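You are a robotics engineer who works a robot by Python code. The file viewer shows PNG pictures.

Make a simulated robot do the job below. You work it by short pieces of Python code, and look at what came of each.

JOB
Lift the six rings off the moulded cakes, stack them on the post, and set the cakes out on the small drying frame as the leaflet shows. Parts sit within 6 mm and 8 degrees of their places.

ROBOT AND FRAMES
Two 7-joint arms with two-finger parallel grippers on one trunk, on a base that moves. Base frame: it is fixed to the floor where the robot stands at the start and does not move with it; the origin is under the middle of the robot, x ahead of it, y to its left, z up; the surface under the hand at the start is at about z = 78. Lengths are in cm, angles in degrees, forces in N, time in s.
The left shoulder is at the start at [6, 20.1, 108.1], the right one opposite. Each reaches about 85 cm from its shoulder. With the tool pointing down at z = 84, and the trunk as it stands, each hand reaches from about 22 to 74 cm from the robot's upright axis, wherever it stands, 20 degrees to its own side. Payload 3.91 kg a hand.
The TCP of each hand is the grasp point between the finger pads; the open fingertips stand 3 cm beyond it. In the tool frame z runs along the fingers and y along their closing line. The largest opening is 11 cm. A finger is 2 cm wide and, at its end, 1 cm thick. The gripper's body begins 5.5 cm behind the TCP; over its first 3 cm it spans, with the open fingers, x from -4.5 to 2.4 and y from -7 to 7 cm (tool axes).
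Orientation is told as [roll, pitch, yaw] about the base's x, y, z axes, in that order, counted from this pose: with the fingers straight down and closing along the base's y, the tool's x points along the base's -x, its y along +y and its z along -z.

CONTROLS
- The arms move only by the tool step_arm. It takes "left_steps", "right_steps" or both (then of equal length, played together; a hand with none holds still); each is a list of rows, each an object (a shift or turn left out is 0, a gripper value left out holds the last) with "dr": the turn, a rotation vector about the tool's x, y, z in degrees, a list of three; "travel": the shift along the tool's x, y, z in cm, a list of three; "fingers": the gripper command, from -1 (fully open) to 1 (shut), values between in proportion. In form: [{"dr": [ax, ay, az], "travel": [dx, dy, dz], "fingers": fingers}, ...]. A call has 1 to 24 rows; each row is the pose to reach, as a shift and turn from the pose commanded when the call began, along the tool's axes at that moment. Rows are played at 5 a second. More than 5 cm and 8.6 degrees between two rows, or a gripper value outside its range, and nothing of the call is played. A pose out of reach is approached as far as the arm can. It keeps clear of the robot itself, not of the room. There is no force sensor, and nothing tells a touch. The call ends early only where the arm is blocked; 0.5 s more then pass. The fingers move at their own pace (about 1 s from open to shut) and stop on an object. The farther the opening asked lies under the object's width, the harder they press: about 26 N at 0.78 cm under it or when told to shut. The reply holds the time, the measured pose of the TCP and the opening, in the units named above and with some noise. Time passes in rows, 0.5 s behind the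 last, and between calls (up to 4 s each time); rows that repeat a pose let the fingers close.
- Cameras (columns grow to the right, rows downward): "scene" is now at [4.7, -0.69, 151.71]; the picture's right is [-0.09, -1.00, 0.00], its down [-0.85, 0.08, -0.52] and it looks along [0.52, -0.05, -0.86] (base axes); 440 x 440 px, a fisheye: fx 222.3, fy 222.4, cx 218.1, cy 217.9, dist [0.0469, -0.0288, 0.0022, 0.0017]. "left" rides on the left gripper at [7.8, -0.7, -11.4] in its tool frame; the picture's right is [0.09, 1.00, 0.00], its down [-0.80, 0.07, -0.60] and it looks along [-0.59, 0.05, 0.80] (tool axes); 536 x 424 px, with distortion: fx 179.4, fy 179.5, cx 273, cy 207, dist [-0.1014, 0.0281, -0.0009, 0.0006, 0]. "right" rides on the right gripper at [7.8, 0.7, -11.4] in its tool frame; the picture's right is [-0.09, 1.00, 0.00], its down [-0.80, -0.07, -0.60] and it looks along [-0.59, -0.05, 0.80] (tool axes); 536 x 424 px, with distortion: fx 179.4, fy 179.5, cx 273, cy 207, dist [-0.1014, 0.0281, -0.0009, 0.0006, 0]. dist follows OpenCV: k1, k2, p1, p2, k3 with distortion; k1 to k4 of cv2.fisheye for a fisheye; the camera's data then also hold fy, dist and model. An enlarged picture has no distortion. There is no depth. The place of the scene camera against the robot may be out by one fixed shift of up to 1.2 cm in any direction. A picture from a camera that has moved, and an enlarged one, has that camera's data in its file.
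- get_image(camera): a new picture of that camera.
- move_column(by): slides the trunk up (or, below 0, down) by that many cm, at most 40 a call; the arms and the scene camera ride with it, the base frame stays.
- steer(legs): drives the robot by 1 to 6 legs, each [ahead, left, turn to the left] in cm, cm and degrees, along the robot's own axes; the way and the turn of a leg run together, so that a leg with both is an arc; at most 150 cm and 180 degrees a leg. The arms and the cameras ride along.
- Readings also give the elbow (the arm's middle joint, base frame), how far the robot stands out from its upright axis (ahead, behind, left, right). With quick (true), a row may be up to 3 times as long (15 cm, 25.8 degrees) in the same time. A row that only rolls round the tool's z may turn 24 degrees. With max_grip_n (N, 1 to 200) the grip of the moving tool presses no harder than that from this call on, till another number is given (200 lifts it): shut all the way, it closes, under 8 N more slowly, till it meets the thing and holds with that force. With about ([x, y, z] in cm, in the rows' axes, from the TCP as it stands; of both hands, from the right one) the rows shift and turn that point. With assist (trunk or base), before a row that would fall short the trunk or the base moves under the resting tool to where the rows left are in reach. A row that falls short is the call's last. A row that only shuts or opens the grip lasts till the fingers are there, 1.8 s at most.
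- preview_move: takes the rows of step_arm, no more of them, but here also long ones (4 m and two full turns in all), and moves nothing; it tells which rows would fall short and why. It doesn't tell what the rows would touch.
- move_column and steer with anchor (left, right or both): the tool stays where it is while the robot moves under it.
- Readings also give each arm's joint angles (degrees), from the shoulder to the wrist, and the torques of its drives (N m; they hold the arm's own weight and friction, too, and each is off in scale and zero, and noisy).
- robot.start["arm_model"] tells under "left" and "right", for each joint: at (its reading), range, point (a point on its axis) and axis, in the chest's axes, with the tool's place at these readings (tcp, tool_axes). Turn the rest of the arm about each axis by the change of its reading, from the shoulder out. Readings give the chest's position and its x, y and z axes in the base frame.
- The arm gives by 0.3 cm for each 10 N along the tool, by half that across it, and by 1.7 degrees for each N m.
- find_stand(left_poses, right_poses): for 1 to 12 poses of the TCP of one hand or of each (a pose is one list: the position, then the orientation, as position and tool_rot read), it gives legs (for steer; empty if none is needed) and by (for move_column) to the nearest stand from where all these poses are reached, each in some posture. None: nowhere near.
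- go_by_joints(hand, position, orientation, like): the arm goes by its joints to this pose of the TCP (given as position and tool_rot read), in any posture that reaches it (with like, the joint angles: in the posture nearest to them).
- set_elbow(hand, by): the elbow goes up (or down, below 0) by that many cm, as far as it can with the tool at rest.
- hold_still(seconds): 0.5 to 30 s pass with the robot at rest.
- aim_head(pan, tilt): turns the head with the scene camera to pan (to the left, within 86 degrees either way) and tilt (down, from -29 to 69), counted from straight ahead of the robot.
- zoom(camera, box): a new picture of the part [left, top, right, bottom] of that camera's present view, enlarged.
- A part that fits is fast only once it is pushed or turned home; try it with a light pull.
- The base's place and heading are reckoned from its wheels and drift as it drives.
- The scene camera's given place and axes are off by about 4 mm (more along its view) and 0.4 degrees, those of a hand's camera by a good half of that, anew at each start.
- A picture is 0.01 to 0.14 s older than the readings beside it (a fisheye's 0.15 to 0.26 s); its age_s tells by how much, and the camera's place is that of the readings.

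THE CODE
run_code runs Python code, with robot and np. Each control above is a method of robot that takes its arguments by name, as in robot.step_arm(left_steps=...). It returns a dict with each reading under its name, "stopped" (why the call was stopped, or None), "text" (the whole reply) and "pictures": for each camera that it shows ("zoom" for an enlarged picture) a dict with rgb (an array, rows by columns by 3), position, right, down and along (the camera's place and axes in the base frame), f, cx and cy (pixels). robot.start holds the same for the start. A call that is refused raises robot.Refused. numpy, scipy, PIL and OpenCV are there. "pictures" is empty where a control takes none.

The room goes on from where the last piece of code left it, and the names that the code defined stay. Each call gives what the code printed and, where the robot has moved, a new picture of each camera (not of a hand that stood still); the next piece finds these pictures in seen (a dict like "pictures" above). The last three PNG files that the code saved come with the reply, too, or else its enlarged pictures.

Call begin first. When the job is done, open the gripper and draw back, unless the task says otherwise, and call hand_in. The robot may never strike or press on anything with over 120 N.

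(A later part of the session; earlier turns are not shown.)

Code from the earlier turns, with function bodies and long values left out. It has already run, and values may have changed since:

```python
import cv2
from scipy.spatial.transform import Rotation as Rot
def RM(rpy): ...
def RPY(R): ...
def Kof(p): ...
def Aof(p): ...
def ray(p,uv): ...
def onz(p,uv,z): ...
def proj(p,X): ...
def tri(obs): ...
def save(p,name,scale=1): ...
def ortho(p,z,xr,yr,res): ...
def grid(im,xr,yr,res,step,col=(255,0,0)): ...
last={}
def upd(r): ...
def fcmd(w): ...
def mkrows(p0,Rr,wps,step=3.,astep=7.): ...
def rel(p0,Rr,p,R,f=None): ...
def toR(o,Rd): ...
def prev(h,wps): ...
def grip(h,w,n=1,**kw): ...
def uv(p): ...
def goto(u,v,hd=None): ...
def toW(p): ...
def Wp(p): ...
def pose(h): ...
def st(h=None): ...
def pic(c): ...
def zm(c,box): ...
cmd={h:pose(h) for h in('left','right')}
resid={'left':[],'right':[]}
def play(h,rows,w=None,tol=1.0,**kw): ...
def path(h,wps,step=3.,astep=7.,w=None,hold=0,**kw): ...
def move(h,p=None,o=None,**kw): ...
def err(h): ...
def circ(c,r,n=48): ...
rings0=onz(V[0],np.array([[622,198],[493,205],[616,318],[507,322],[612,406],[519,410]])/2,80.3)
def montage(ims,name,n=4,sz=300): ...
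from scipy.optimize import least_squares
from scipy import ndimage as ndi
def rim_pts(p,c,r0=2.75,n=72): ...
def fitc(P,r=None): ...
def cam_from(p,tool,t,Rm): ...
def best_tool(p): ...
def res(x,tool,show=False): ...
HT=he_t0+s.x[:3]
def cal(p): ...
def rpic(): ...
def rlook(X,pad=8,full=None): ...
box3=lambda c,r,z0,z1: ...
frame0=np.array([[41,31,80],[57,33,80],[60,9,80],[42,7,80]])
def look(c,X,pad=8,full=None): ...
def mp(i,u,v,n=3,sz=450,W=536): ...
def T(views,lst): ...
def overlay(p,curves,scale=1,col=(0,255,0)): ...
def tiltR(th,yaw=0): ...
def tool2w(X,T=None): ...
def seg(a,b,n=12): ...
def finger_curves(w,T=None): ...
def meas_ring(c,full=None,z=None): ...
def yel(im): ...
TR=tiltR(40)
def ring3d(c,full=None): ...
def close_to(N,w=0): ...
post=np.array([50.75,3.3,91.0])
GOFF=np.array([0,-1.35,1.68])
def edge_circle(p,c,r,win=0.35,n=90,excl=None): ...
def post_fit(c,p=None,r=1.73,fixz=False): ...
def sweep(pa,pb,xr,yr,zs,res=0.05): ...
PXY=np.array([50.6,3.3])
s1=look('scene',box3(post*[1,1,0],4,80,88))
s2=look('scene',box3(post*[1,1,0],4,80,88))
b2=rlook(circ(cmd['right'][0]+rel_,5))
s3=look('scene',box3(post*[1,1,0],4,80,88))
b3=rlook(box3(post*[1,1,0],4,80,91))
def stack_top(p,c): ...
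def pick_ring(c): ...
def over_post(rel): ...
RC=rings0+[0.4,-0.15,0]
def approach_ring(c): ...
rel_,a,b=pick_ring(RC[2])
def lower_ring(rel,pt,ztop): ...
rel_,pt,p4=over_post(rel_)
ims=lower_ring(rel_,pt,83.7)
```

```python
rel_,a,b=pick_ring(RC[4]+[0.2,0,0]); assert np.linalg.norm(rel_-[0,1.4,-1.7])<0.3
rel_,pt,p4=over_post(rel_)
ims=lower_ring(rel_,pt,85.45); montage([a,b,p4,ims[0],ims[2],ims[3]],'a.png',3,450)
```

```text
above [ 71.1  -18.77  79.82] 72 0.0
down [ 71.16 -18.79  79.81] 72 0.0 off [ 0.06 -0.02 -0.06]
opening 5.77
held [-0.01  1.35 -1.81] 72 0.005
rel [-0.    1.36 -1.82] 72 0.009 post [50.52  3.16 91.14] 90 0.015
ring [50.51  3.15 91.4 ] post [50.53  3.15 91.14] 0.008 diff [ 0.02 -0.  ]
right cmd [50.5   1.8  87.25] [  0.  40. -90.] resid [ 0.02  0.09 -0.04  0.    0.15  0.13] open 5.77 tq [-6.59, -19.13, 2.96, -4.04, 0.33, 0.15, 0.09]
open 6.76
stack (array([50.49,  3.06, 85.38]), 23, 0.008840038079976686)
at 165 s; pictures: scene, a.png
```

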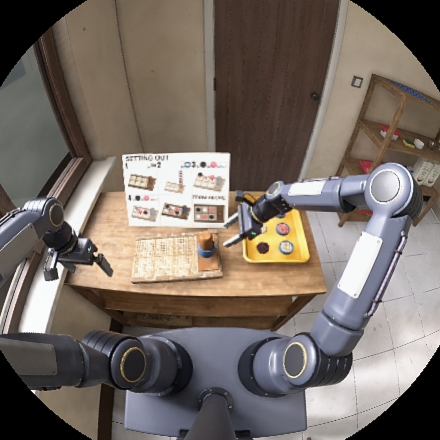

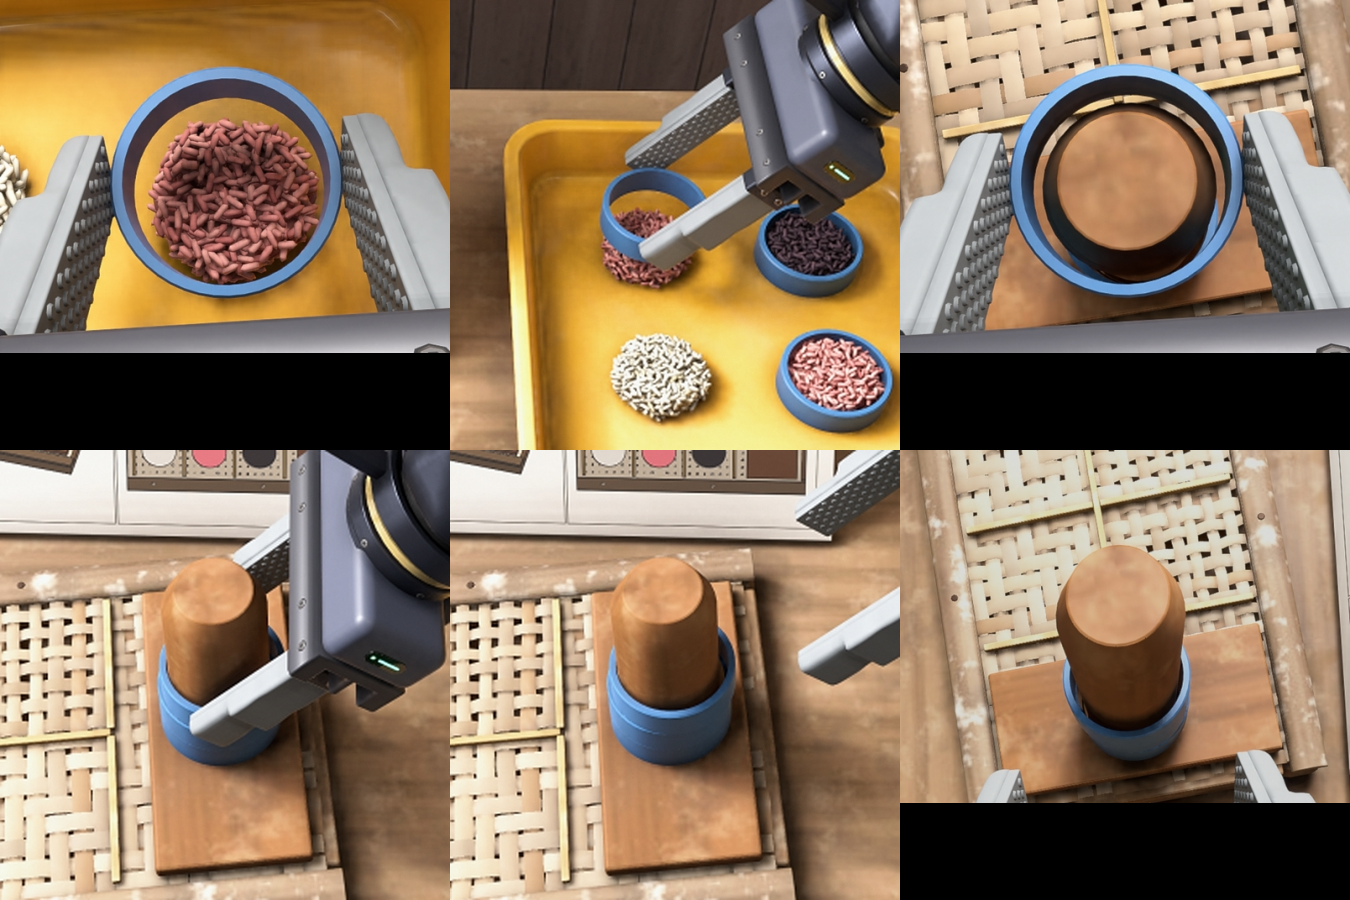

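```python
def lower_ring(rel,pt,ztop):
    assert np.linalg.norm((pt-rel-cmd['right'][0])[:2])<0.3
    xy=pt[:2]-rel[:2]; zt=ztop-rel[2]
    move('right',np.r_[xy,min(zt+0.8,93.0)],step=0.6,hold=2)
    pt2,n2,e2,_=post_fit(pt,fixz=True); d=pt2[:2]-rel[:2]-xy; print('low post',pt2,n2,round(e2,3),'d',d)
    if e2<0.04 and np.linalg.norm(d)<0.35: xy=xy+0.8*d
    move('right',np.r_[xy,zt],step=0.27,hold=1); err('right')
    pt3,n2,e2,_=post_fit(pt2,fixz=True); print('final offset of ring',xy+rel[:2]-pt3[:2])
    s1=look('scene',box3(post*[1,1,0],4,80,91))
    grip('right',6.8,n=3); print('open',last['right_opening'])
    s2=look('scene',box3(post*[1,1,0],4,80,91))
    q=cmd['right'][0]; path('right',[(q+[0,-2,3],None),(np.r_[q[0],q[1]-7,max(q[2]+6,93)],None)],step=1.5,hold=1)
    s3=look('scene',box3(post*[1,1,0],4,80,91)); b3=rlook(box3(post*[1,1,0],4,80,91))
    print('stack',stack_top(b3,np.r_[PXY,ztop]))
    return [s1,s2,s3,b3]
rel_,a,b=pick_ring(RC[1]+[0.1,0,0]); assert np.linalg.norm(rel_-[0,1.4,-1.7])<0.3
rel_,pt,p4=over_post(rel_)
ims=lower_ring(rel_,pt,87.03); montage([a,b,p4,ims[0],ims[2],ims[3]],'a.png',3,450)
```

```text
above [ 52.91 -27.37  79.91] 72 0.0
down [ 52.89 -27.41  79.85] 72 0.0 off [-0.02 -0.04 -0.11]
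again [ 52.91 -27.42  79.83] 72 0.0 off [ 0.01 -0.02 -0.05]
opening 5.78
held [-0.    1.38 -1.74] 72 0.01
rel [-0.01  1.38 -1.73] 72 0.001 post [50.47  3.07 91.14] 88 0.011
ring [50.47  3.07 91.47] post [50.57  3.25 91.14] 0.006 diff [0.1  0.18]
low post [50.55  3.27 91.14] 73 0.006 d [-0.02  0.02]
right cmd [50.56  1.89 88.76] [  0.  40. -90.] resid [ 0.06  0.07  0.19 -0.    0.    0.1 ] open 5.78 tq [-5.92, -19.45, 3.39, -3.69, 0.43, -0.01, 0.02]
final offset of ring [ 0.07 -0.02]
open 6.77
stack (array([50.54,  3.31, 86.93]), 24, 0.001420534478874913)
at 186 s; pictures: scene, right, a.png
```

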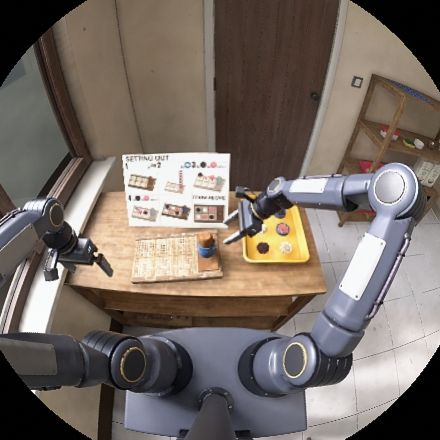

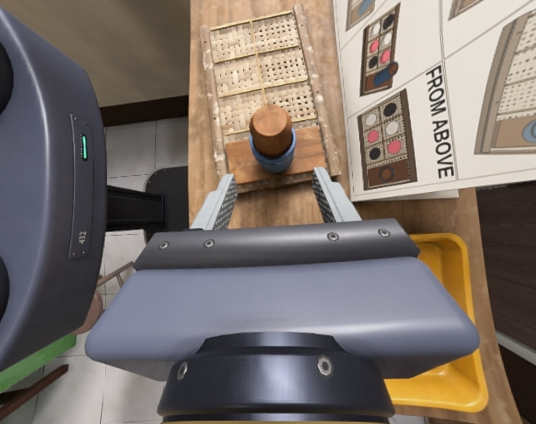

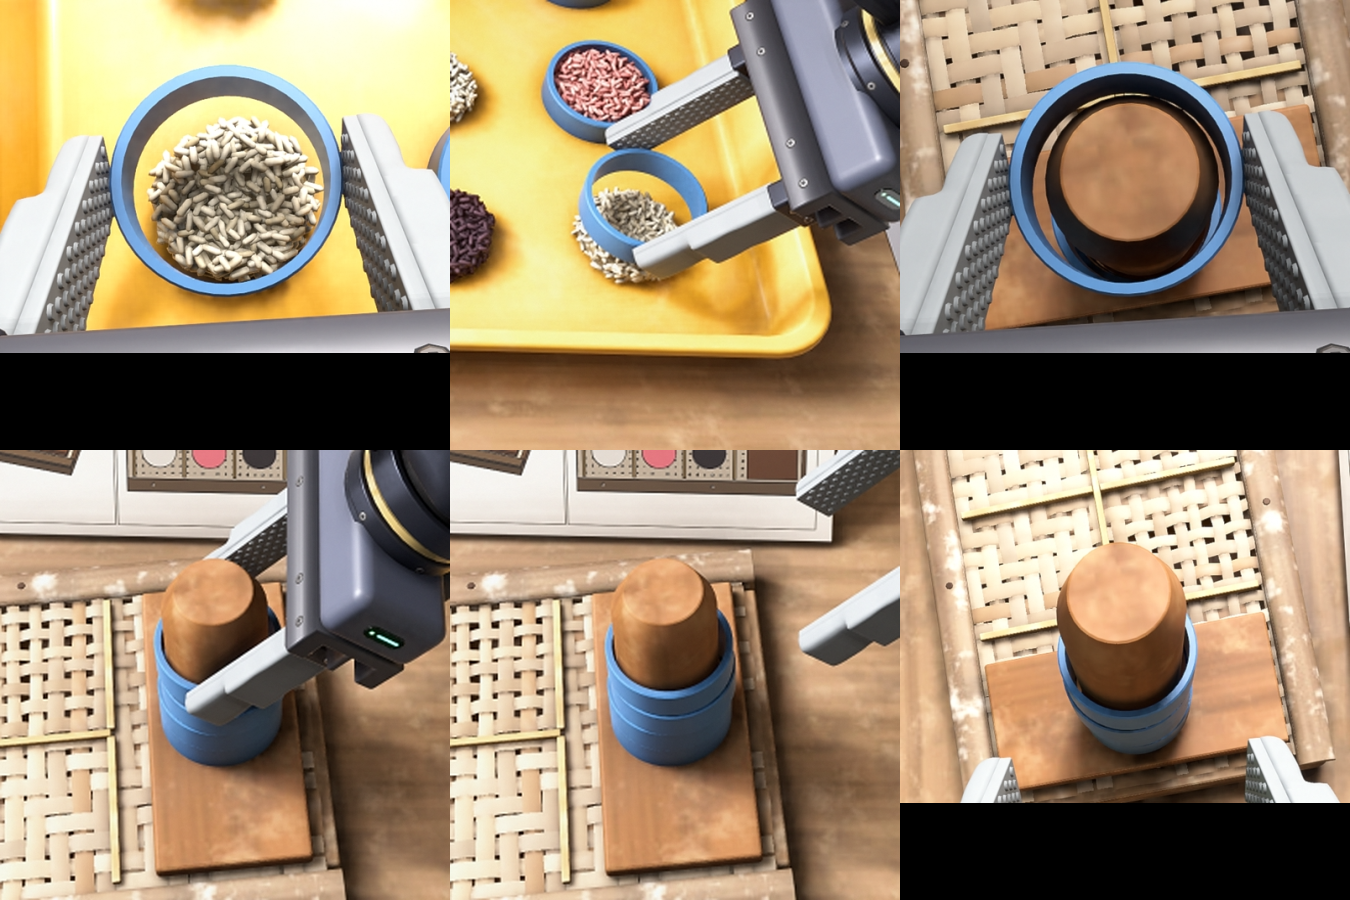

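```python
rel_,a,b=pick_ring(RC[3]+[0.25,-0.15,0]); assert np.linalg.norm(rel_-[0,1.4,-1.7])<0.3
rel_,pt,p4=over_post(rel_)
ims=lower_ring(rel_,pt,88.53); montage([a,b,p4,ims[0],ims[2],ims[3]],'a.png',3,450)
```

```text
above [ 61.63 -27.48  79.8 ] 72 0.0
down [ 61.71 -27.61  79.85] 72 0.0 off [ 0.08 -0.12 -0.  ]
again [ 61.82 -27.56  79.83] 72 0.0 off [ 0.12  0.02 -0.02]
opening 5.77
held [-0.01  1.37 -1.69] 72 0.001
rel [-0.01  1.37 -1.71] 72 0.009 post [50.52  3.32 91.14] 88 0.021
ring [50.52  3.31 91.51] post [50.48  3.32 91.15] 0.011 diff [-0.04  0.01]
low post [50.51  3.28 91.15] 73 0.007 d [ 0.03 -0.04]
right cmd [50.51  1.93 90.22] [  0.  40. -90.] resid [-0.01  0.06  0.11  0.2   0.    0.1 ] open 5.77 tq [-5.05, -17.27, 2.85, -3.86, 0.25, 0.0, 0.01]
final offset of ring [-0.04  0.  ]
open 6.79
stack (array([50.56,  3.29, 88.44]), 29, 0.009734096620586108)
at 208 s; pictures: scene, right, a.png
```

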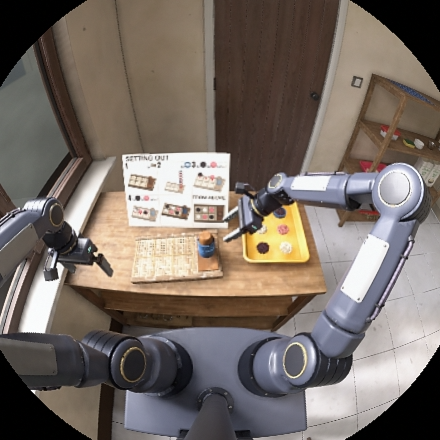

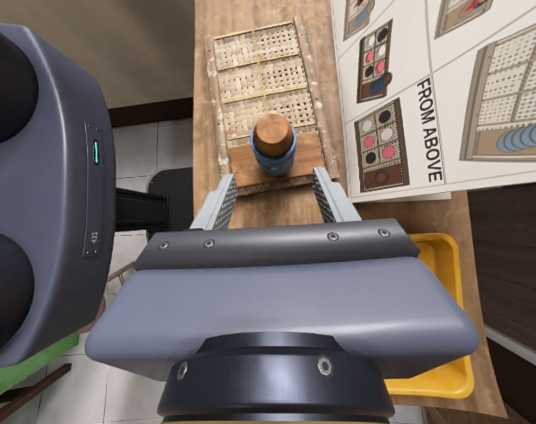

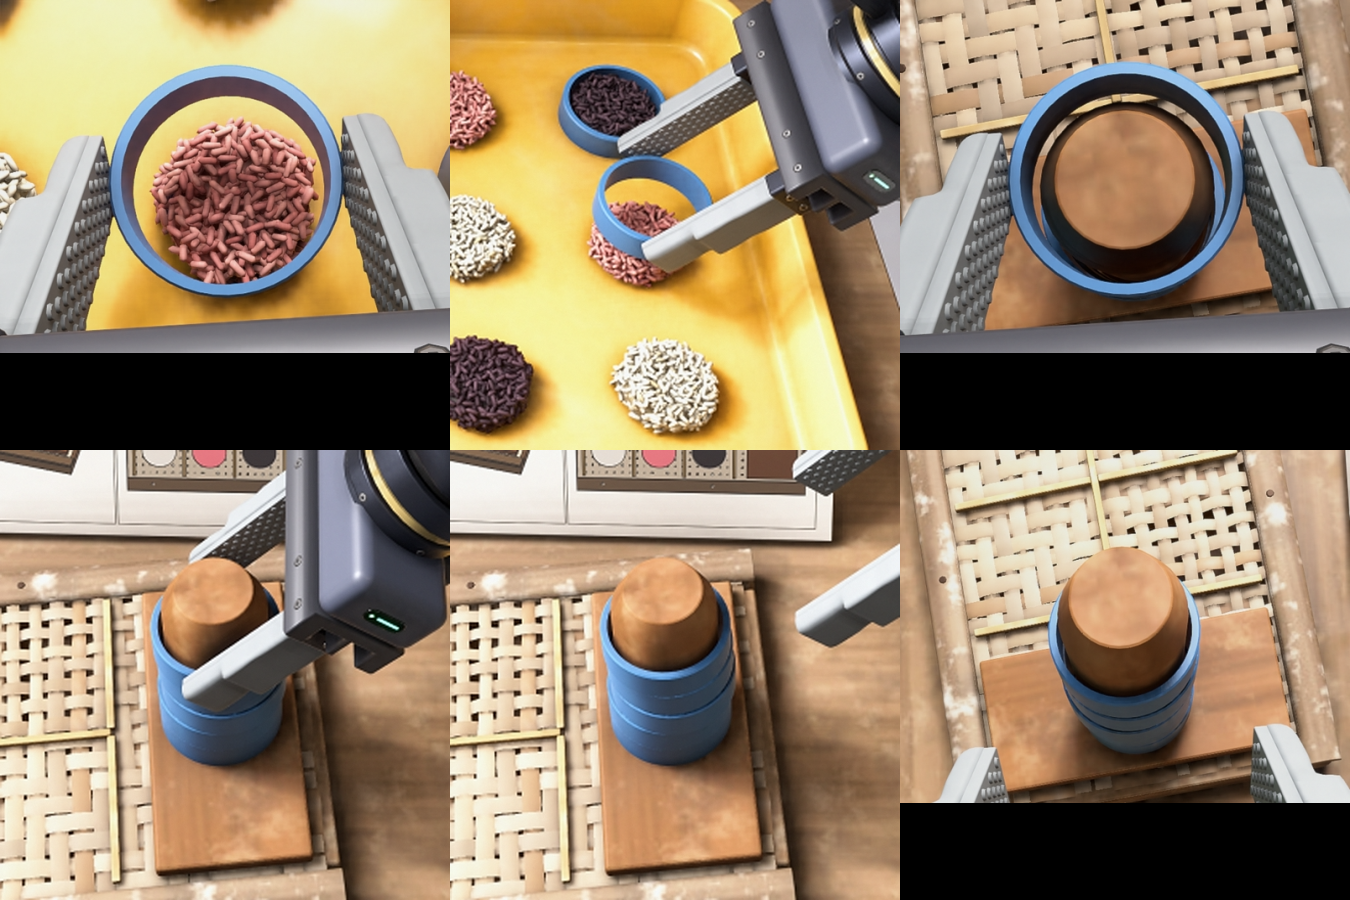

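```python
rel_,a,b=pick_ring(RC[5]+[0.3,-0.15,0]); assert np.linalg.norm(rel_-[0,1.4,-1.7])<0.3
rel_,pt,p4=over_post(rel_)
ims=lower_ring(rel_,pt,90.05); montage([a,b,p4,ims[0],ims[2],ims[3]],'a.png',3,450)
```

```text
above [ 71.1  -27.89  79.68] 72 0.0
!! stopped None err [-0.51  0.18  3.14]
t: 213.8
left_position: [81.16, -47.07, 104.12]
left_tool_rot: [0.1, 0.0, 169.8]
left_opening: 11.0
left_joint angles: [-5.7, -13.0, -17.5, 123.2, -25.7, 67.1, -1.9]
left_joint torques: [-0.56, -1.52, 2.5, -5.46, 0.11, 0.07, 0.01]
left_elbow: [110.11, -51.23, 136.58]
right_position: [53.16, 21.02, 84.55]
right_tool_rot: [0.1, 40.1, 79.7]
right_opening: 7.0
right_joint angles: [20.5, 87.5, 9.1, 1.2, 9.9, 97.9, 71.3]
right_joint torques: [-8.31, -29.0, 0.65, -6.22, 0.69, 0.19, 0.09]
right_elbow: [82.69, 18.42, 103.4]
right hand out of reach, approached as far as the arm can: row 1 (row 1: joint 4 at its end (1 is at the shoulder); short by 0.8 cm and 0.0 degrees)
right joints allow a turn about the tool's z of: [100.0, -240.0]
trunk travel left (down, up): [-50.4, 8.6]
robot x, y, heading: [113.83, -19.27, 169.8]
stands out: [72.7, 28.7, 40.1, 48.2]
chest position: [113.83, -19.28, 105.97]
chest axes: [[-0.9842, 0.1773, -0.0019], [-0.1773, -0.9842, 0.0001], [-0.0018, 0.0004, 1.0]]
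head pan, tilt: [0.1, 50.1]
Traceback (most recent call last):
  File "code32", line 30, in approach_ring
    move('right',c+GOFF+[0,0,0.05],TR,step=0.9,hold=1)
    ~~~~^^^^^^^^^^^^^^^^^^^^^^^^^^^^^^^^^^^^^^^^^^^^^^
  File "code16", line 22, in move
    def move(h,p=None,o=None,**kw): return path(h,[(cmd[h][0] if p is None else p,o)],**kw)
                                           ~~~~^^^^^^^^^^^^^^^^^^^^^^^^^^^^^^^^^^^^^^^^^^^^
  File "code16", line 21, in path
    return play(h,rows,w,**kw)
  File "code16", line 14, in play
    print('!! stopped',r['stopped'],'err',e); print(r['text']); raise RuntimeError('move short')
                                                                ^^^^^^^^^^^^^^^^^^^^^^^^^^^^^^^^
RuntimeError: move short
at 214 s; pictures: scene, right, 363_zoom.png
```

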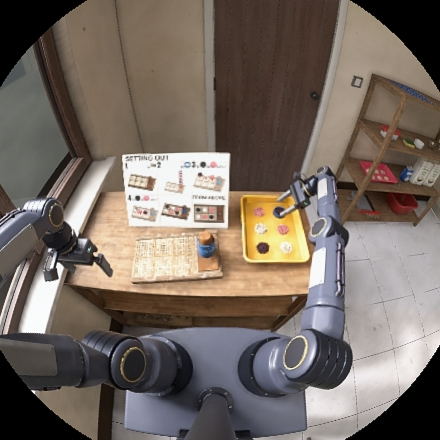

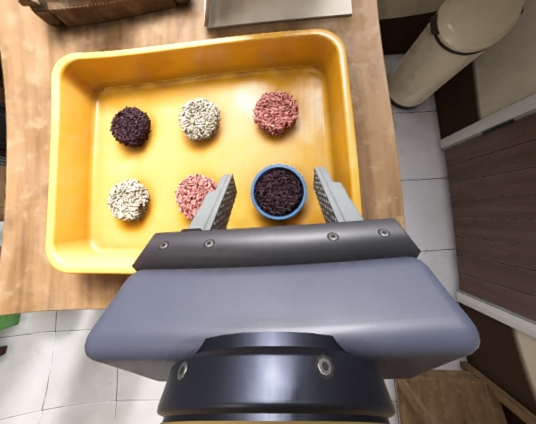

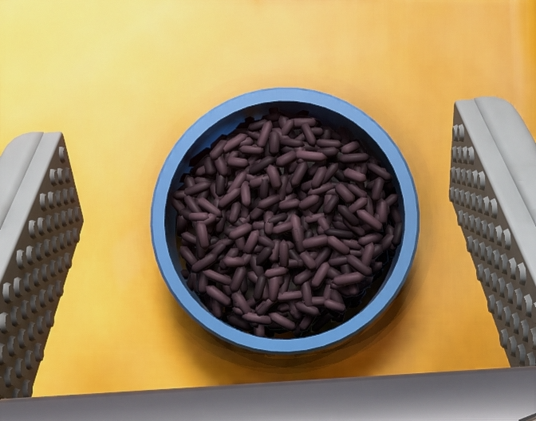

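```python
def resync(h,n=None):
    m=np.mean(resid[h][-n:],0); print('resync',m)
    cmd[h]=(cmd[h][0]+m[:3],Rot.from_rotvec(np.radians(m[3:])).as_matrix()@cmd[h][1])
cmd['right']=(pose('right')[0],TR)
move('right',[66,-28,90],TR,hold=1,tol=2); err('right')
for p_ in ([62,-26,92],[64,-27,90]): move('right',p_,TR,hold=1,tol=2); err('right')
resync('right',3)
TR2=tiltR(40,-35); Z35=Rot.from_euler('z',-35,degrees=True).as_matrix(); G2=Z35@GOFF
c=np.array([70.7,-27.8,79.85])
prev('right',[(c+G2+[0,0,8],TR2),(c+G2,TR2),(c+G2+[1.5,0,-0.5],TR2)])
```

```text
right cmd [ 66. -28.  90.] [  0.  40. -90.] resid [-0.1   0.06 -0.1   0.1  -0.08 -0.16] open 7.0 tq [-7.72, -25.89, 2.26, -5.85, 0.69, 0.26, 0.07]
right cmd [ 62. -26.  92.] [  0.  40. -90.] resid [ 0.14  0.27 -0.14  0.1  -0.08 -0.16] open 7.0 tq [-7.01, -23.98, 2.69, -5.68, 0.64, 0.34, 0.07]
right cmd [ 64. -27.  90.] [  0.  40. -90.] resid [-0.02  0.19 -0.02  0.1  -0.   -0.1 ] open 7.0 tq [-7.23, -25.68, 2.48, -5.58, 0.68, 0.18, 0.07]
resync [ 0.01  0.17 -0.09  0.1  -0.05 -0.14]
every row is in reach
at 217 s; pictures: scene, right
```

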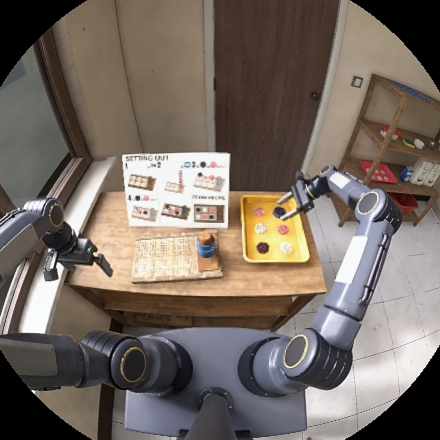

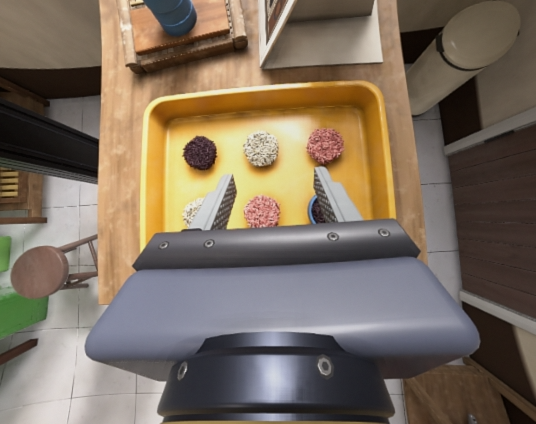

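```python
_TR,_G=TR,GOFF
move('right',c+G2+[0,0,8],TR2)
TR,GOFF=TR2,G2
try: c,p=approach_ring(c)
finally: TR,GOFF=_TR,_G
err('right')
close_to(6); assert 5.6<last['right_opening']<5.9
move('right',cmd['right'][0]+[0,0,3.0],step=0.3,hold=1)
c2,n,e,a=ring3d(cmd['right'][0]-G2); rel_=Z35.T@(c2-cmd['right'][0]); print('held',rel_,n,e); b=look('scene',box3(c*[1,1,0],5,78,86))
assert np.linalg.norm(rel_-[0,1.4,-1.7])<0.3
path('right',[(cmd['right'][0]+[-1,0,5],None),([60,-24,91],TR)],step=2.5)
rel_,pt,p4=over_post(rel_); print('free fit',post_fit(pt,p4)[:3])
montage([a,b,p4],'a.png',3,450)
```

```text
above [ 70.83 -27.79  79.89] 72 0.0
down [ 70.9  -27.69  79.9 ] 72 0.0 off [ 0.07  0.1  -0.04]
again [ 70.88 -27.71  79.95] 72 0.0 off [ 0.   -0.    0.04]
right cmd [ 70.11 -28.82  81.59] [   0.   40. -125.] resid [ 0.13 -0.14  0.03 -0.21 -0.13  0.11] open 7.0 tq [-7.59, -26.27, 2.51, -5.56, 0.52, 0.06, 0.07]
opening 5.69
held [-0.02  1.42 -1.65] 62 0.009465315301721455
rel [-0.01  1.42 -1.67] 72 0.01 post [50.54  3.44 91.14] 88 0.029
ring [50.54  3.43 91.56] post [50.5   3.42 91.41] 0.002 diff [-0.04 -0.01]
free fit (array([50.5 ,  3.42, 91.42]), 90, 0.0026747408760856572)
at 233 s; pictures: scene, right, a.png
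```

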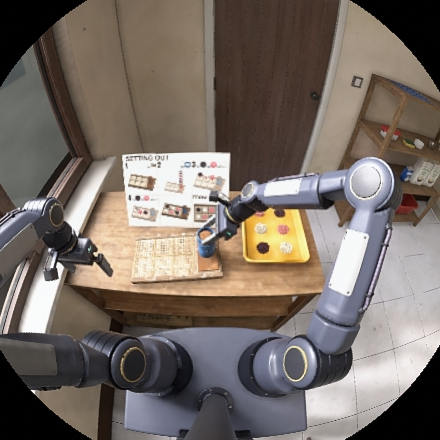

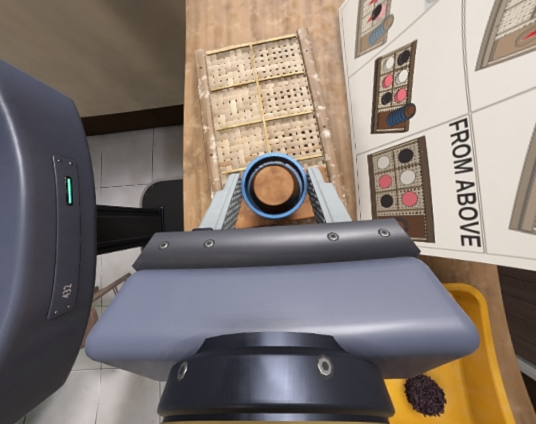

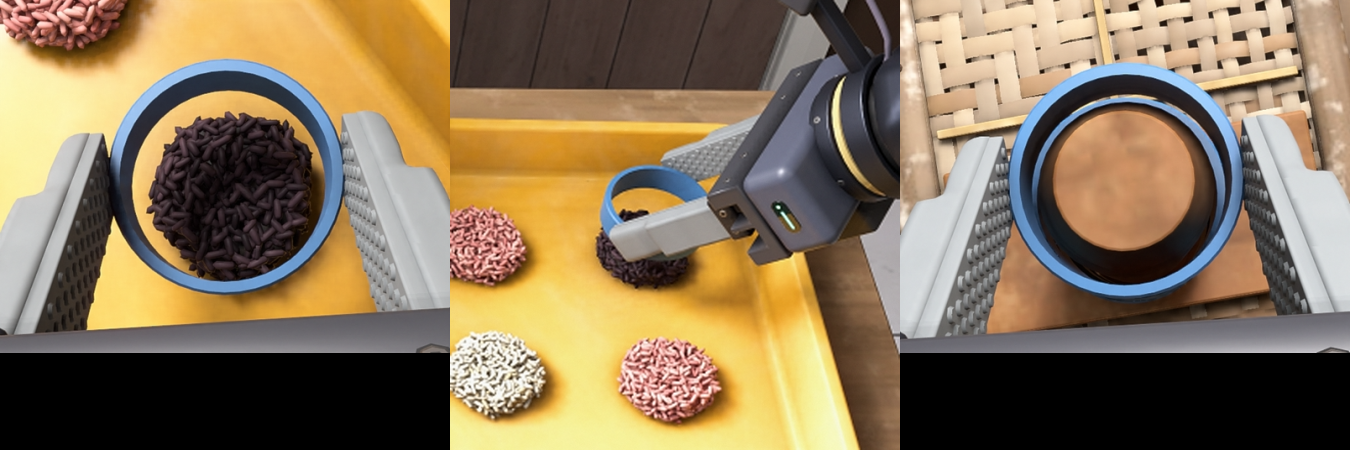

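```python
ims=lower_ring(rel_,pt,90.2); montage([ims[0],ims[1],ims[2],ims[3]],'a.png',4,420)
```

```text
low post [50.48  3.43 91.41] 90 0.008 d [-0.01  0.01]
right cmd [50.49  2.02 91.84] [  0.  40. -90.] resid [-0.09 -0.16  0.04  0.1  -0.23  0.11] open 5.69 tq [-4.13, -15.87, 2.22, -3.8, 0.07, 0.01, -0.03]
final offset of ring [-0.02 -0.01]
open 6.79
stack (array([50.54,  3.47, 90.24]), 65, 0.02034464412086967)
at 238 s; pictures: scene, right, a.png
```

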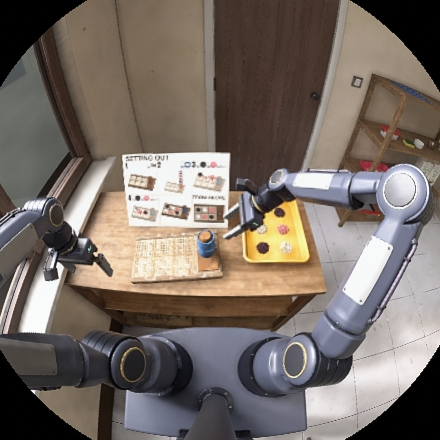

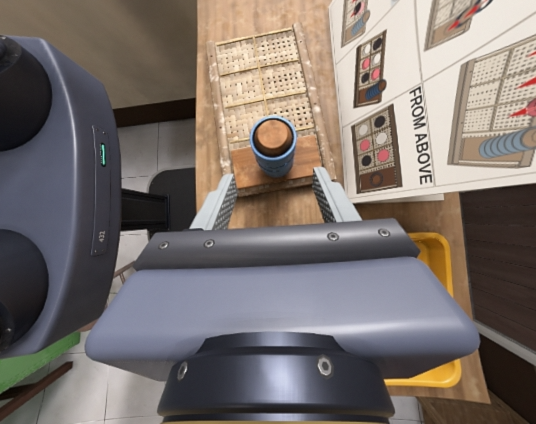

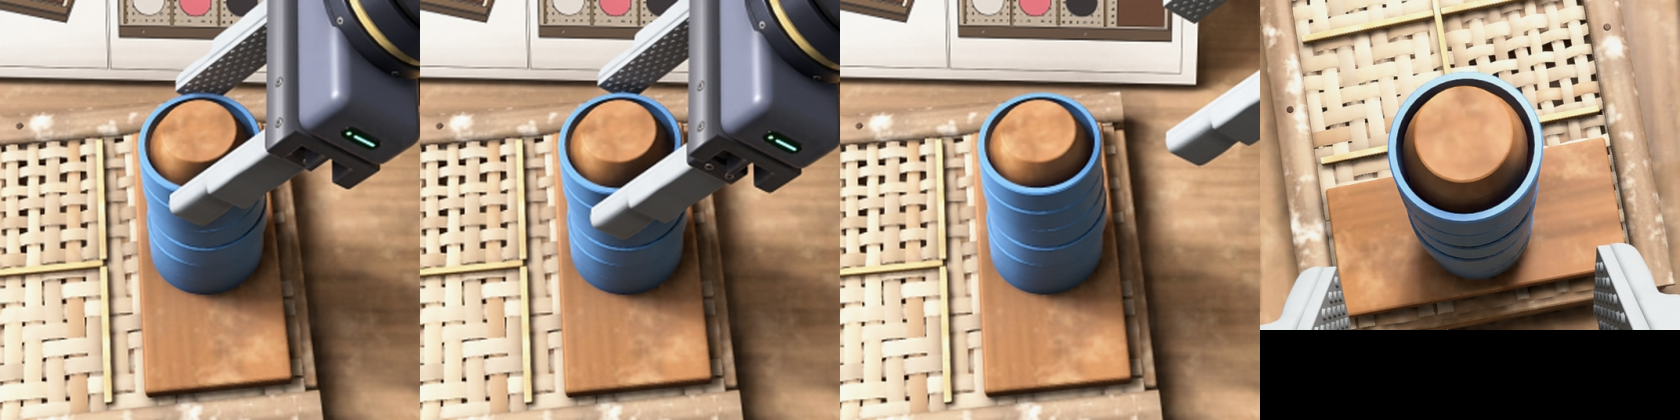

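```python
lz=zm('right',[345,92,412,200]); save(lz,'b.png',2)
ls=zm('scene',[189,197,229,227]); save(ls,'c.png',2.5)
```

```text
at 238 s; pictures: b.png, c.png
```

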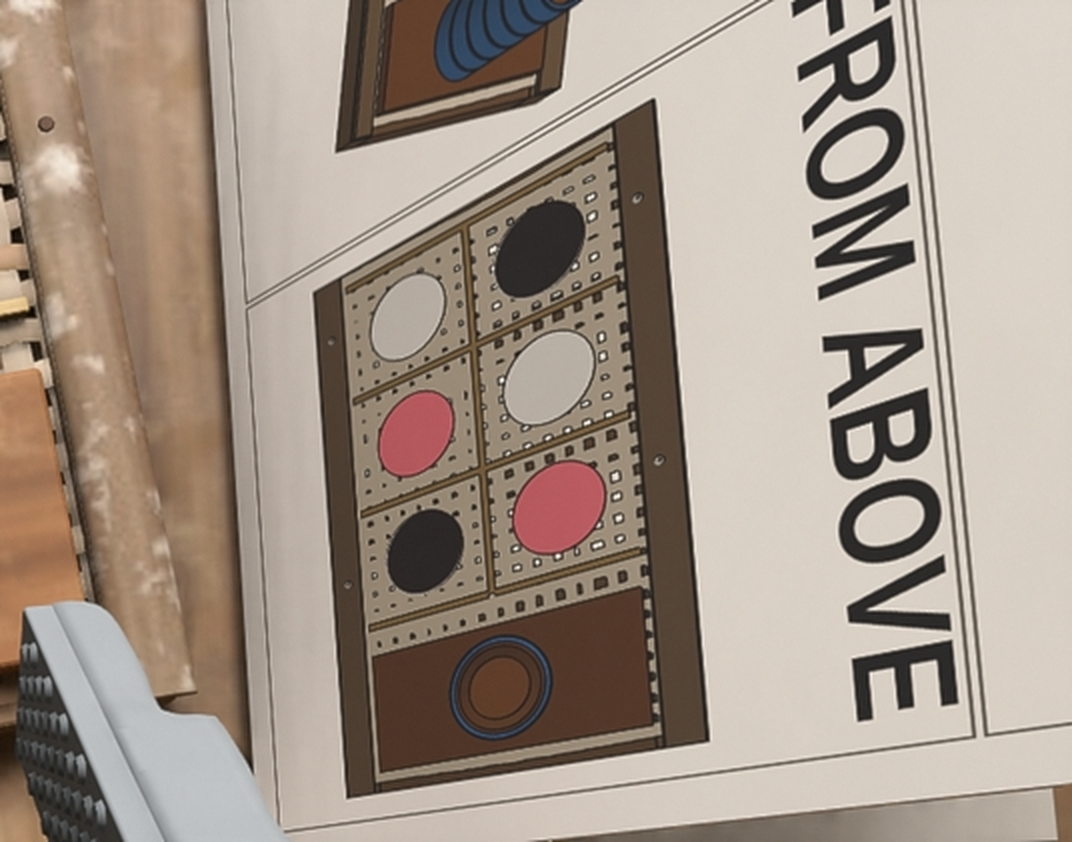

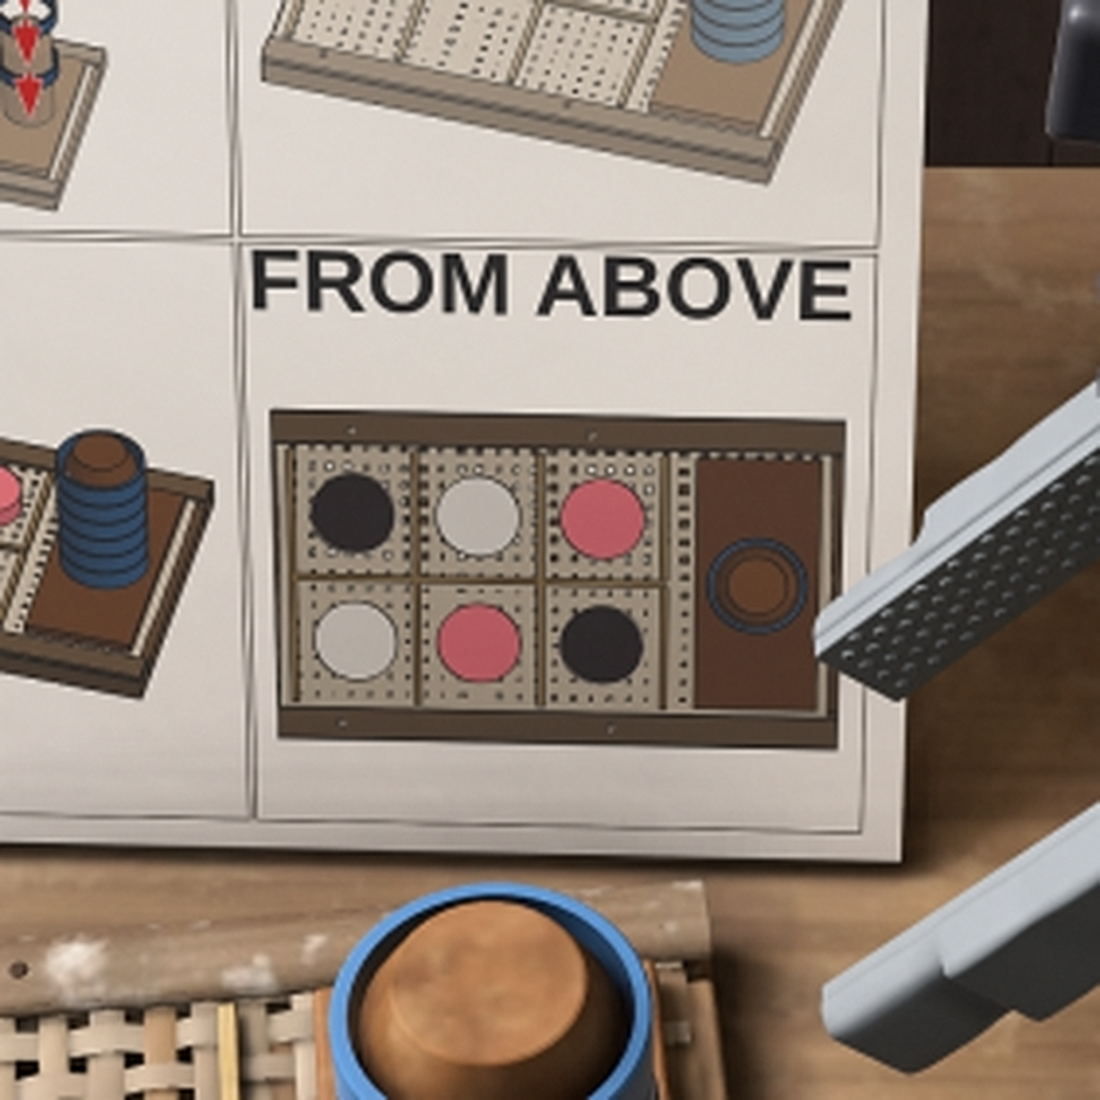

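```python
src=np.array([[370,628],[643,551],[362,515],[632,414],[353,402],[620,280],[345,291],[612,146]],float)
dst=np.array([[b,a] for a in(0,7.25,14.5,21.75) for b in(-7.8,7.8)],float)
Hh,_=cv2.findHomography(src,dst)
tf=lambda u:cv2.perspectiveTransform(np.array(u,float).reshape(-1,1,2),Hh).reshape(-1,2)
print(tf(src)-dst); print('cakes',tf([[425,551],[416,433],[408,316],[559,507],[549,377],[540,248]]),'post',tf([[500,687]]),'mid',tf([[493,595],[483,469],[475,347],[466,224]]))
print('width',tf([[513,507],[605,500],[378,437],[454,428]]))
move('right',[50,-5,100],TR); move('right',[50,8,101],[0,0,0],w=6.2)
CV=[]
for p_ in([53,15,96],[53,25,92],[58,20,92],[47,21,92]):
    move('right',p_,[0,0,0],hold=1); err('right'); f=rpic(); CV.append((f,rlook(frame0,full=f)))
montage([v[1] for v in CV],'a.png',2,700)
```

```text
[[ 0.01 -0.  ]
 [-0.   -0.03]
 [ 0.03 -0.02]
 [-0.    0.04]
 [-0.02  0.04]
 [-0.06  0.03]
 [-0.02 -0.02]
 [ 0.07 -0.03]]
cakes [[-3.88  3.68]
 [-3.89 10.96]
 [-3.85 18.19]
 [ 3.86  3.69]
 [ 3.87 11.  ]
 [ 3.93 18.29]] post [[-0.06 -5.49]] mid [[-0.06 -0.11]
 [-0.08  7.3 ]
 [-0.01 14.49]
 [ 0.01 21.8 ]]
width [[ 1.43  4.54]
 [ 6.19  3.26]
 [-6.33 11.68]
 [-1.57 10.33]]
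right cmd [53. 15. 96.] [-0.  0. -0.] resid [-0.07 -0.21 -0.27 -0.3  -0.3  -0.2 ] open 6.21 tq [-6.63, -23.76, 2.53, -6.63, 0.06, 0.03, 0.1]
right cmd [53. 25. 92.] [0. 0. 0.] resid [-0.07 -0.27 -0.15 -0.4  -0.2  -0.2 ] open 6.21 tq [-5.88, -28.79, 1.46, -6.15, 0.03, -0.06, 0.09]
right cmd [58. 20. 92.] [-0.  0.  0.] resid [-0.13 -0.14 -0.11 -0.3  -0.3  -0.2 ] open 6.21 tq [-7.1, -27.53, 1.2, -6.6, -0.01, 0.06, 0.12]
right cmd [47. 21. 92.] [0. 0. 0.] resid [ 0.08 -0.14 -0.24 -0.3  -0.3  -0.2 ] open 6.21 tq [-5.23, -25.31, 2.62, -5.73, 0.13, 0.01, 0.05]
at 247 s; pictures: scene, right, a.png
```

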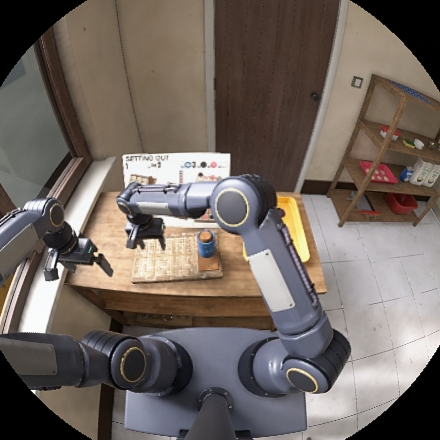

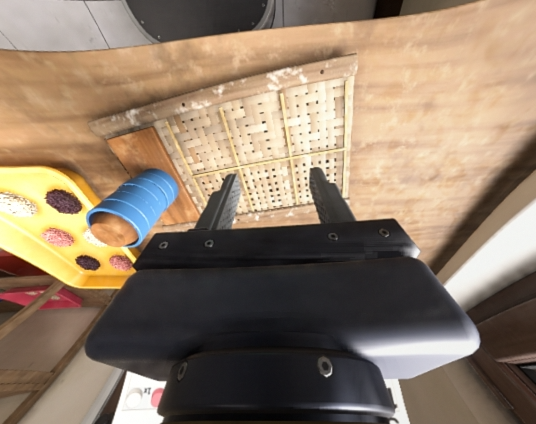

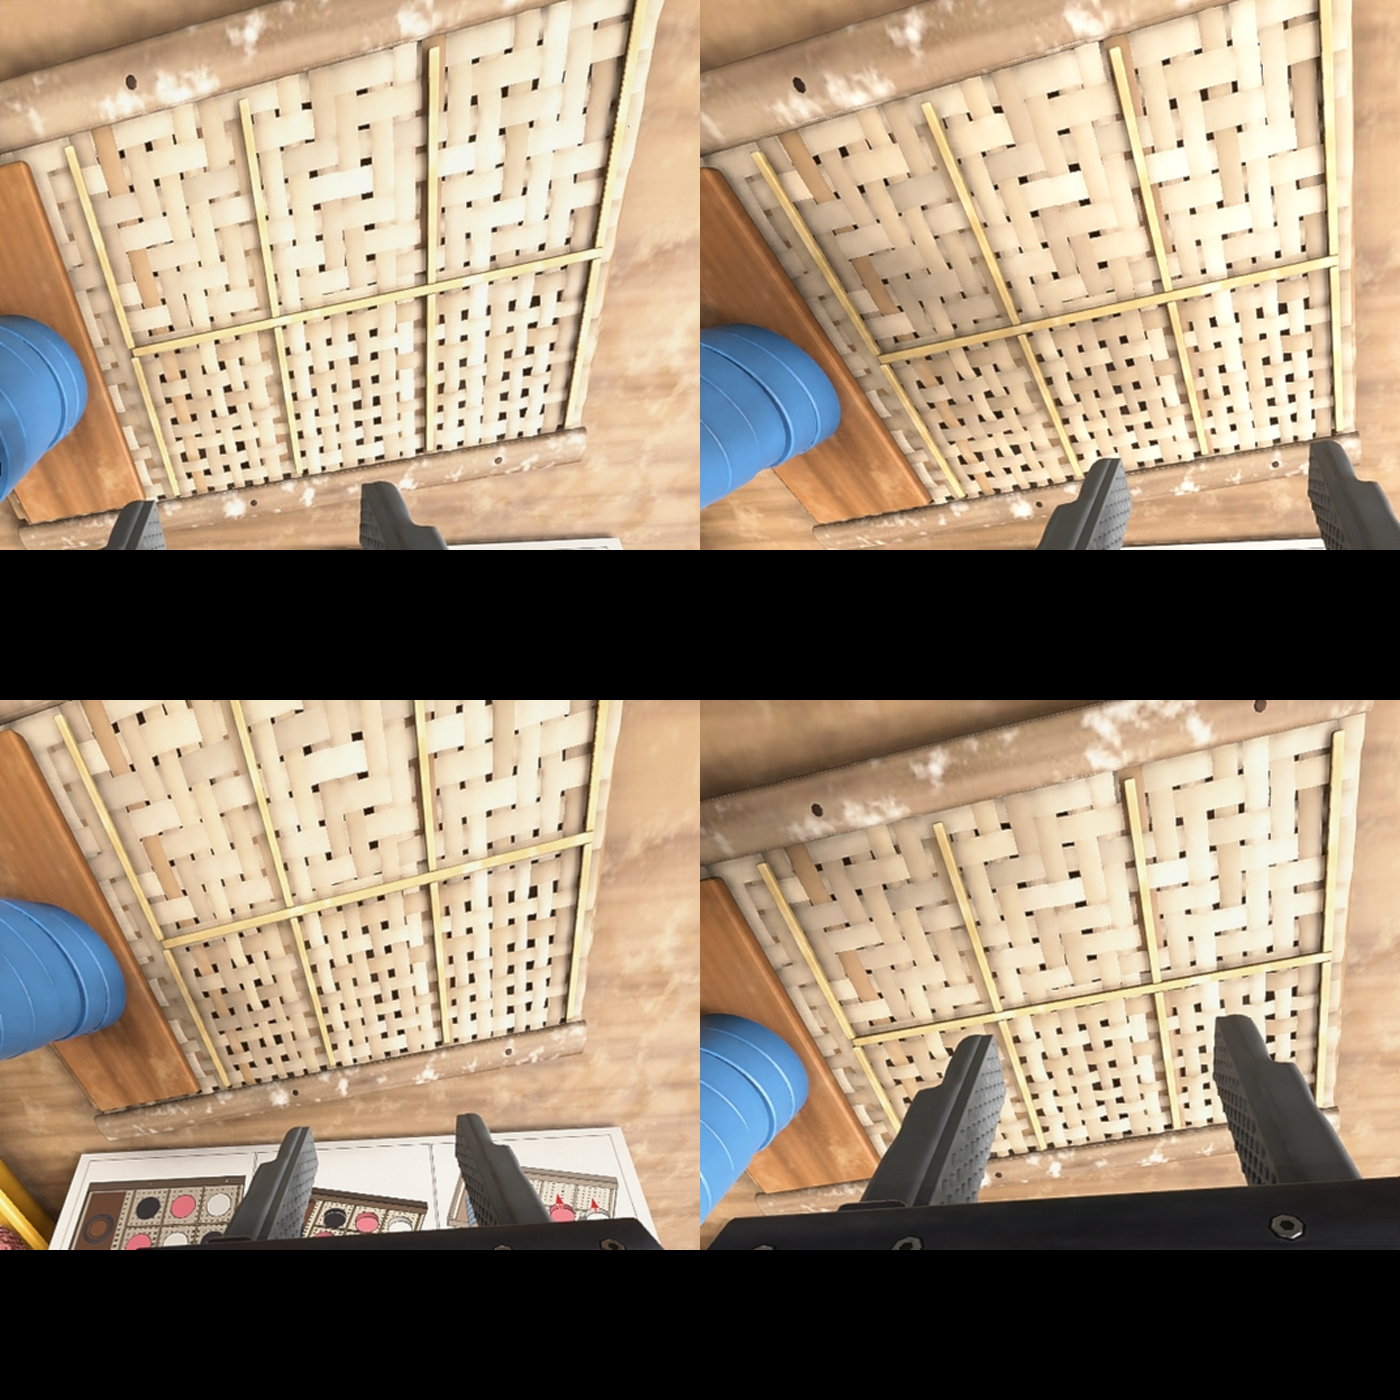

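```python
m=np.mean(resid['right'][-5:],0); resync('right',5)
def fixv(p):
    q=dict(p); q['cmd']=(p['cmd'][0]+m[:3],Rot.from_rotvec(np.radians(m[3:])).as_matrix()@p['cmd'][1]); return cal(q)
CZ=[fixv(v[1]) for v in CV]
def T2(lst): return tri([(CZ[i],mp(i,u,v,2,700)) for i,u,v in lst])
pts={}
for nm,l in dict(c0=[(0,135,353),(1,882,360),(2,166,944),(3,855,1043)],c1=[(0,277,321),(1,1019,329),(2,294,912),(3,999,1016)],c2=[(0,431,289),(1,1167,297),(2,434,876),(3,1157,988)],c3=[(0,600,252),(1,1335,260),(2,590,837),(3,1330,957)],
  n0=[(0,70,147),(1,756,153),(2,60,716),(3,762,865)],n1=[(0,245,100),(1,926,103),(3,938,824)],n2=[(0,435,48),(1,1115,48),(3,1130,780)],f0=[(0,176,493),(1,961,497),(2,226,1086)],f2=[(0,430,450),(1,1205,453),(2,447,1043),(3,1177,1126)],f3=[(0,571,427),(1,1342,431),(2,572,1019),(3,1323,1106)]).items():
    pts[nm],e=T2(l); print(nm,pts[nm],e)
zs_=np.arange(79,81,0.04)
for a,b in((0,1),(1,2),(2,3),(0,3),(1,3)):
    print(a,b,'near',sweep(CZ[a],CZ[b],(45,48),(17,21),zs_),'far',sweep(CZ[a],CZ[b],(50.5,54),(18,22),zs_))
print('rail nails',T2([(0,131,82),(1,799,85),(3,817,810)]),T2([(0,254,503),(1,1038,505),(2,296,1093),(3,1055,1175)]),T2([(0,499,461),(1,1275,465),(2,509,1052)]))
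```

```text
resync [-0.04 -0.18 -0.17 -0.28 -0.3  -0.16]
c0 [50.08  8.79 80.04] [0.07, 0.02, 0.06, 0.14]
c1 [49.32 15.84 79.98] [0.07, 0.02, 0.07, 0.16]
c2 [48.59 22.95 80.09] [0.07, 0.03, 0.03, 0.07]
c3 [47.85 30.28 79.91] [0.08, 0.03, 0.12, 0.03]
n0 [42.37  7.91 79.98] [0.08, 0.01, 0.06, 0.13]
n1 [41.6  15.09 80.06] [0.1, 0.03, 0.11]
n2 [40.83 22.24 79.96] [0.08, 0.03, 0.08]
f0 [57.73  9.48 80.16] [0.08, 0.05, 0.07]
f2 [56.38 23.83 79.81] [0.12, 0.02, 0.06, 0.09]
f3 [55.7  31.23 79.82] [0.11, 0.01, 0.1, 0.05]
0 1 near (np.float64(79.68), np.float64(0.9)) far (np.float64(79.68), np.float64(0.97))
1 2 near (np.float64(79.32), np.float64(0.97)) far (np.float64(79.36), np.float64(0.91))
2 3 near (np.float64(79.4), np.float64(0.95)) far (np.float64(79.52), np.float64(0.98))
0 3 near (np.float64(79.44), np.float64(0.51)) far (np.float64(79.76), np.float64(0.63))
1 3 near (np.float64(79.36), np.float64(0.91)) far (np.float64(79.28), np.float64(0.91))
rail nails (array([40.77, 10.86, 80.21]), [0.09, 0.03, 0.11]) (array([57.77, 15.1 , 81.86]), [1.04, 0.42, 0.73, 2.13]) (array([57.13, 27.57, 80.36]), [0.05, 0.04, 0.09])
at 247 s; pictures: none, as the robot has not moved
```

```python
FO=np.array([50.08,8.70]); FA=np.array([-0.103,0.9947]); FB=np.array([0.9947,0.103]); PITCH=7.22; ZMAT=79.55; ZRIB=79.95; ZTRAY=78.3
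def cell(row,col,O=None): return (FO if O is None else O)+FA*PITCH*(col+0.5)+FB*3.86*(1 if row=='far' else -1)
def cam_over(xy,z,R): 
    return np.r_[np.array(xy)[:2]-(R@HT)[:2],z]
def cake_fit(p,c,z=79.3,show=None):
    res=0.02; h=3.6; xr=(c[0]-h,c[0]+h); yr=(c[1]-h,c[1]+h)
    im=ortho(p,z,xr,yr,res); g=im.astype(np.float32)
    lg=np.log(g+25); mag=sum(np.hypot(ndi.gaussian_filter(lg[...,k],1.2,order=(1,0)),ndi.gaussian_filter(lg[...,k],1.2,order=(0,1))) for k in(0,1))
    hsv=cv2.cvtColor(im,cv2.COLOR_RGB2HSV)
    tray=(hsv[...,0]>13)&(hsv[...,0]<35)&(hsv[...,2]>70)&(mag<0.03)&(hsv[...,1]>70)
    M=ndi.binary_fill_holes(ndi.binary_opening(ndi.binary_closing(~tray,iterations=2),iterations=3))
    lab,_=ndi.label(M); M=lab==lab[M.shape[0]//2,M.shape[1]//2]
    cn=max(cv2.findContours(M.astype(np.uint8),cv2.RETR_EXTERNAL,cv2.CHAIN_APPROX_NONE)[0],key=len).reshape(-1,2)
    P=np.c_[xr[1]-cn[:,1]*res,yr[1]-cn[:,0]*res]
    s=least_squares(lambda x:np.linalg.norm(P-x[:2],axis=1)-x[2],np.r_[c[:2],2.45],loss='soft_l1',f_scale=0.1)
    im=im.copy(); cv2.circle(im,(int((yr[1]-s.x[1])/res),int((xr[1]-s.x[0])/res)),int(s.x[2]/res),(0,255,0),1)
    return s.x,im
RY=lambda y:RM([0,0,y])
path('right',[([48,18,100],None),([50,-8,100],RY(-20))])
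cakes={'k1':[53.15,-18.15],'w1':[62.2,-18.45],'p1':[71.1,-18.8],'w2':[52.9,-27.4],'p2':[61.75,-27.6],'k2':[70.85,-27.8]}
ims=[];CK={}
for nm in('k1','w2'):
    move('right',cam_over(cakes[nm],88,RY(-39)),RY(-39),hold=1); err('right')
    p=rlook(circ(np.r_[cakes[nm],79.3],3.7)); x,im=cake_fit(p,cakes[nm]); print(nm,x); ims.append(im); CK[nm]=p
move('right',[50,-20,88],RM([0,-35,0]),hold=1); err('right')
for nm in('k1','w2'):
    p=rlook(circ(np.r_[cakes[nm],79.],3.7)); CK[nm+'o']=p; ims.append(overlay(p,[circ(np.r_[cakes[nm],78.3],2.45),circ(np.r_[cakes[nm],79.5],2.45)]))
montage(ims,'a.png',2,600)
```

```text
right cmd [ 58.72 -23.39  88.  ] [  0.   0. -39.] resid [0.14 0.23 0.   0.47 0.26 0.3 ] open 6.21 tq [-7.03, -22.18, 1.76, -5.1, -0.04, -0.06, 0.12]
k1 [ 53.04 -18.56   2.72]
right cmd [ 58.47 -32.64  88.  ] [  0.   0. -39.] resid [ 0.15  0.03 -0.38  0.39  0.33  0.3 ] open 6.21 tq [-6.8, -22.03, 1.8, -5.25, 0.0, -0.05, 0.1]
w2 [ 52.76 -27.75   2.77]
right cmd [ 50. -20.  88.] [ -0. -35.   0.] resid [ 0.21 -0.05 -0.21  0.08  0.1   0.26] open 6.21 tq [-4.17, -12.49, -2.02, -3.13, 0.35, -0.37, 0.01]
at 257 s; pictures: scene, right, a.png
```

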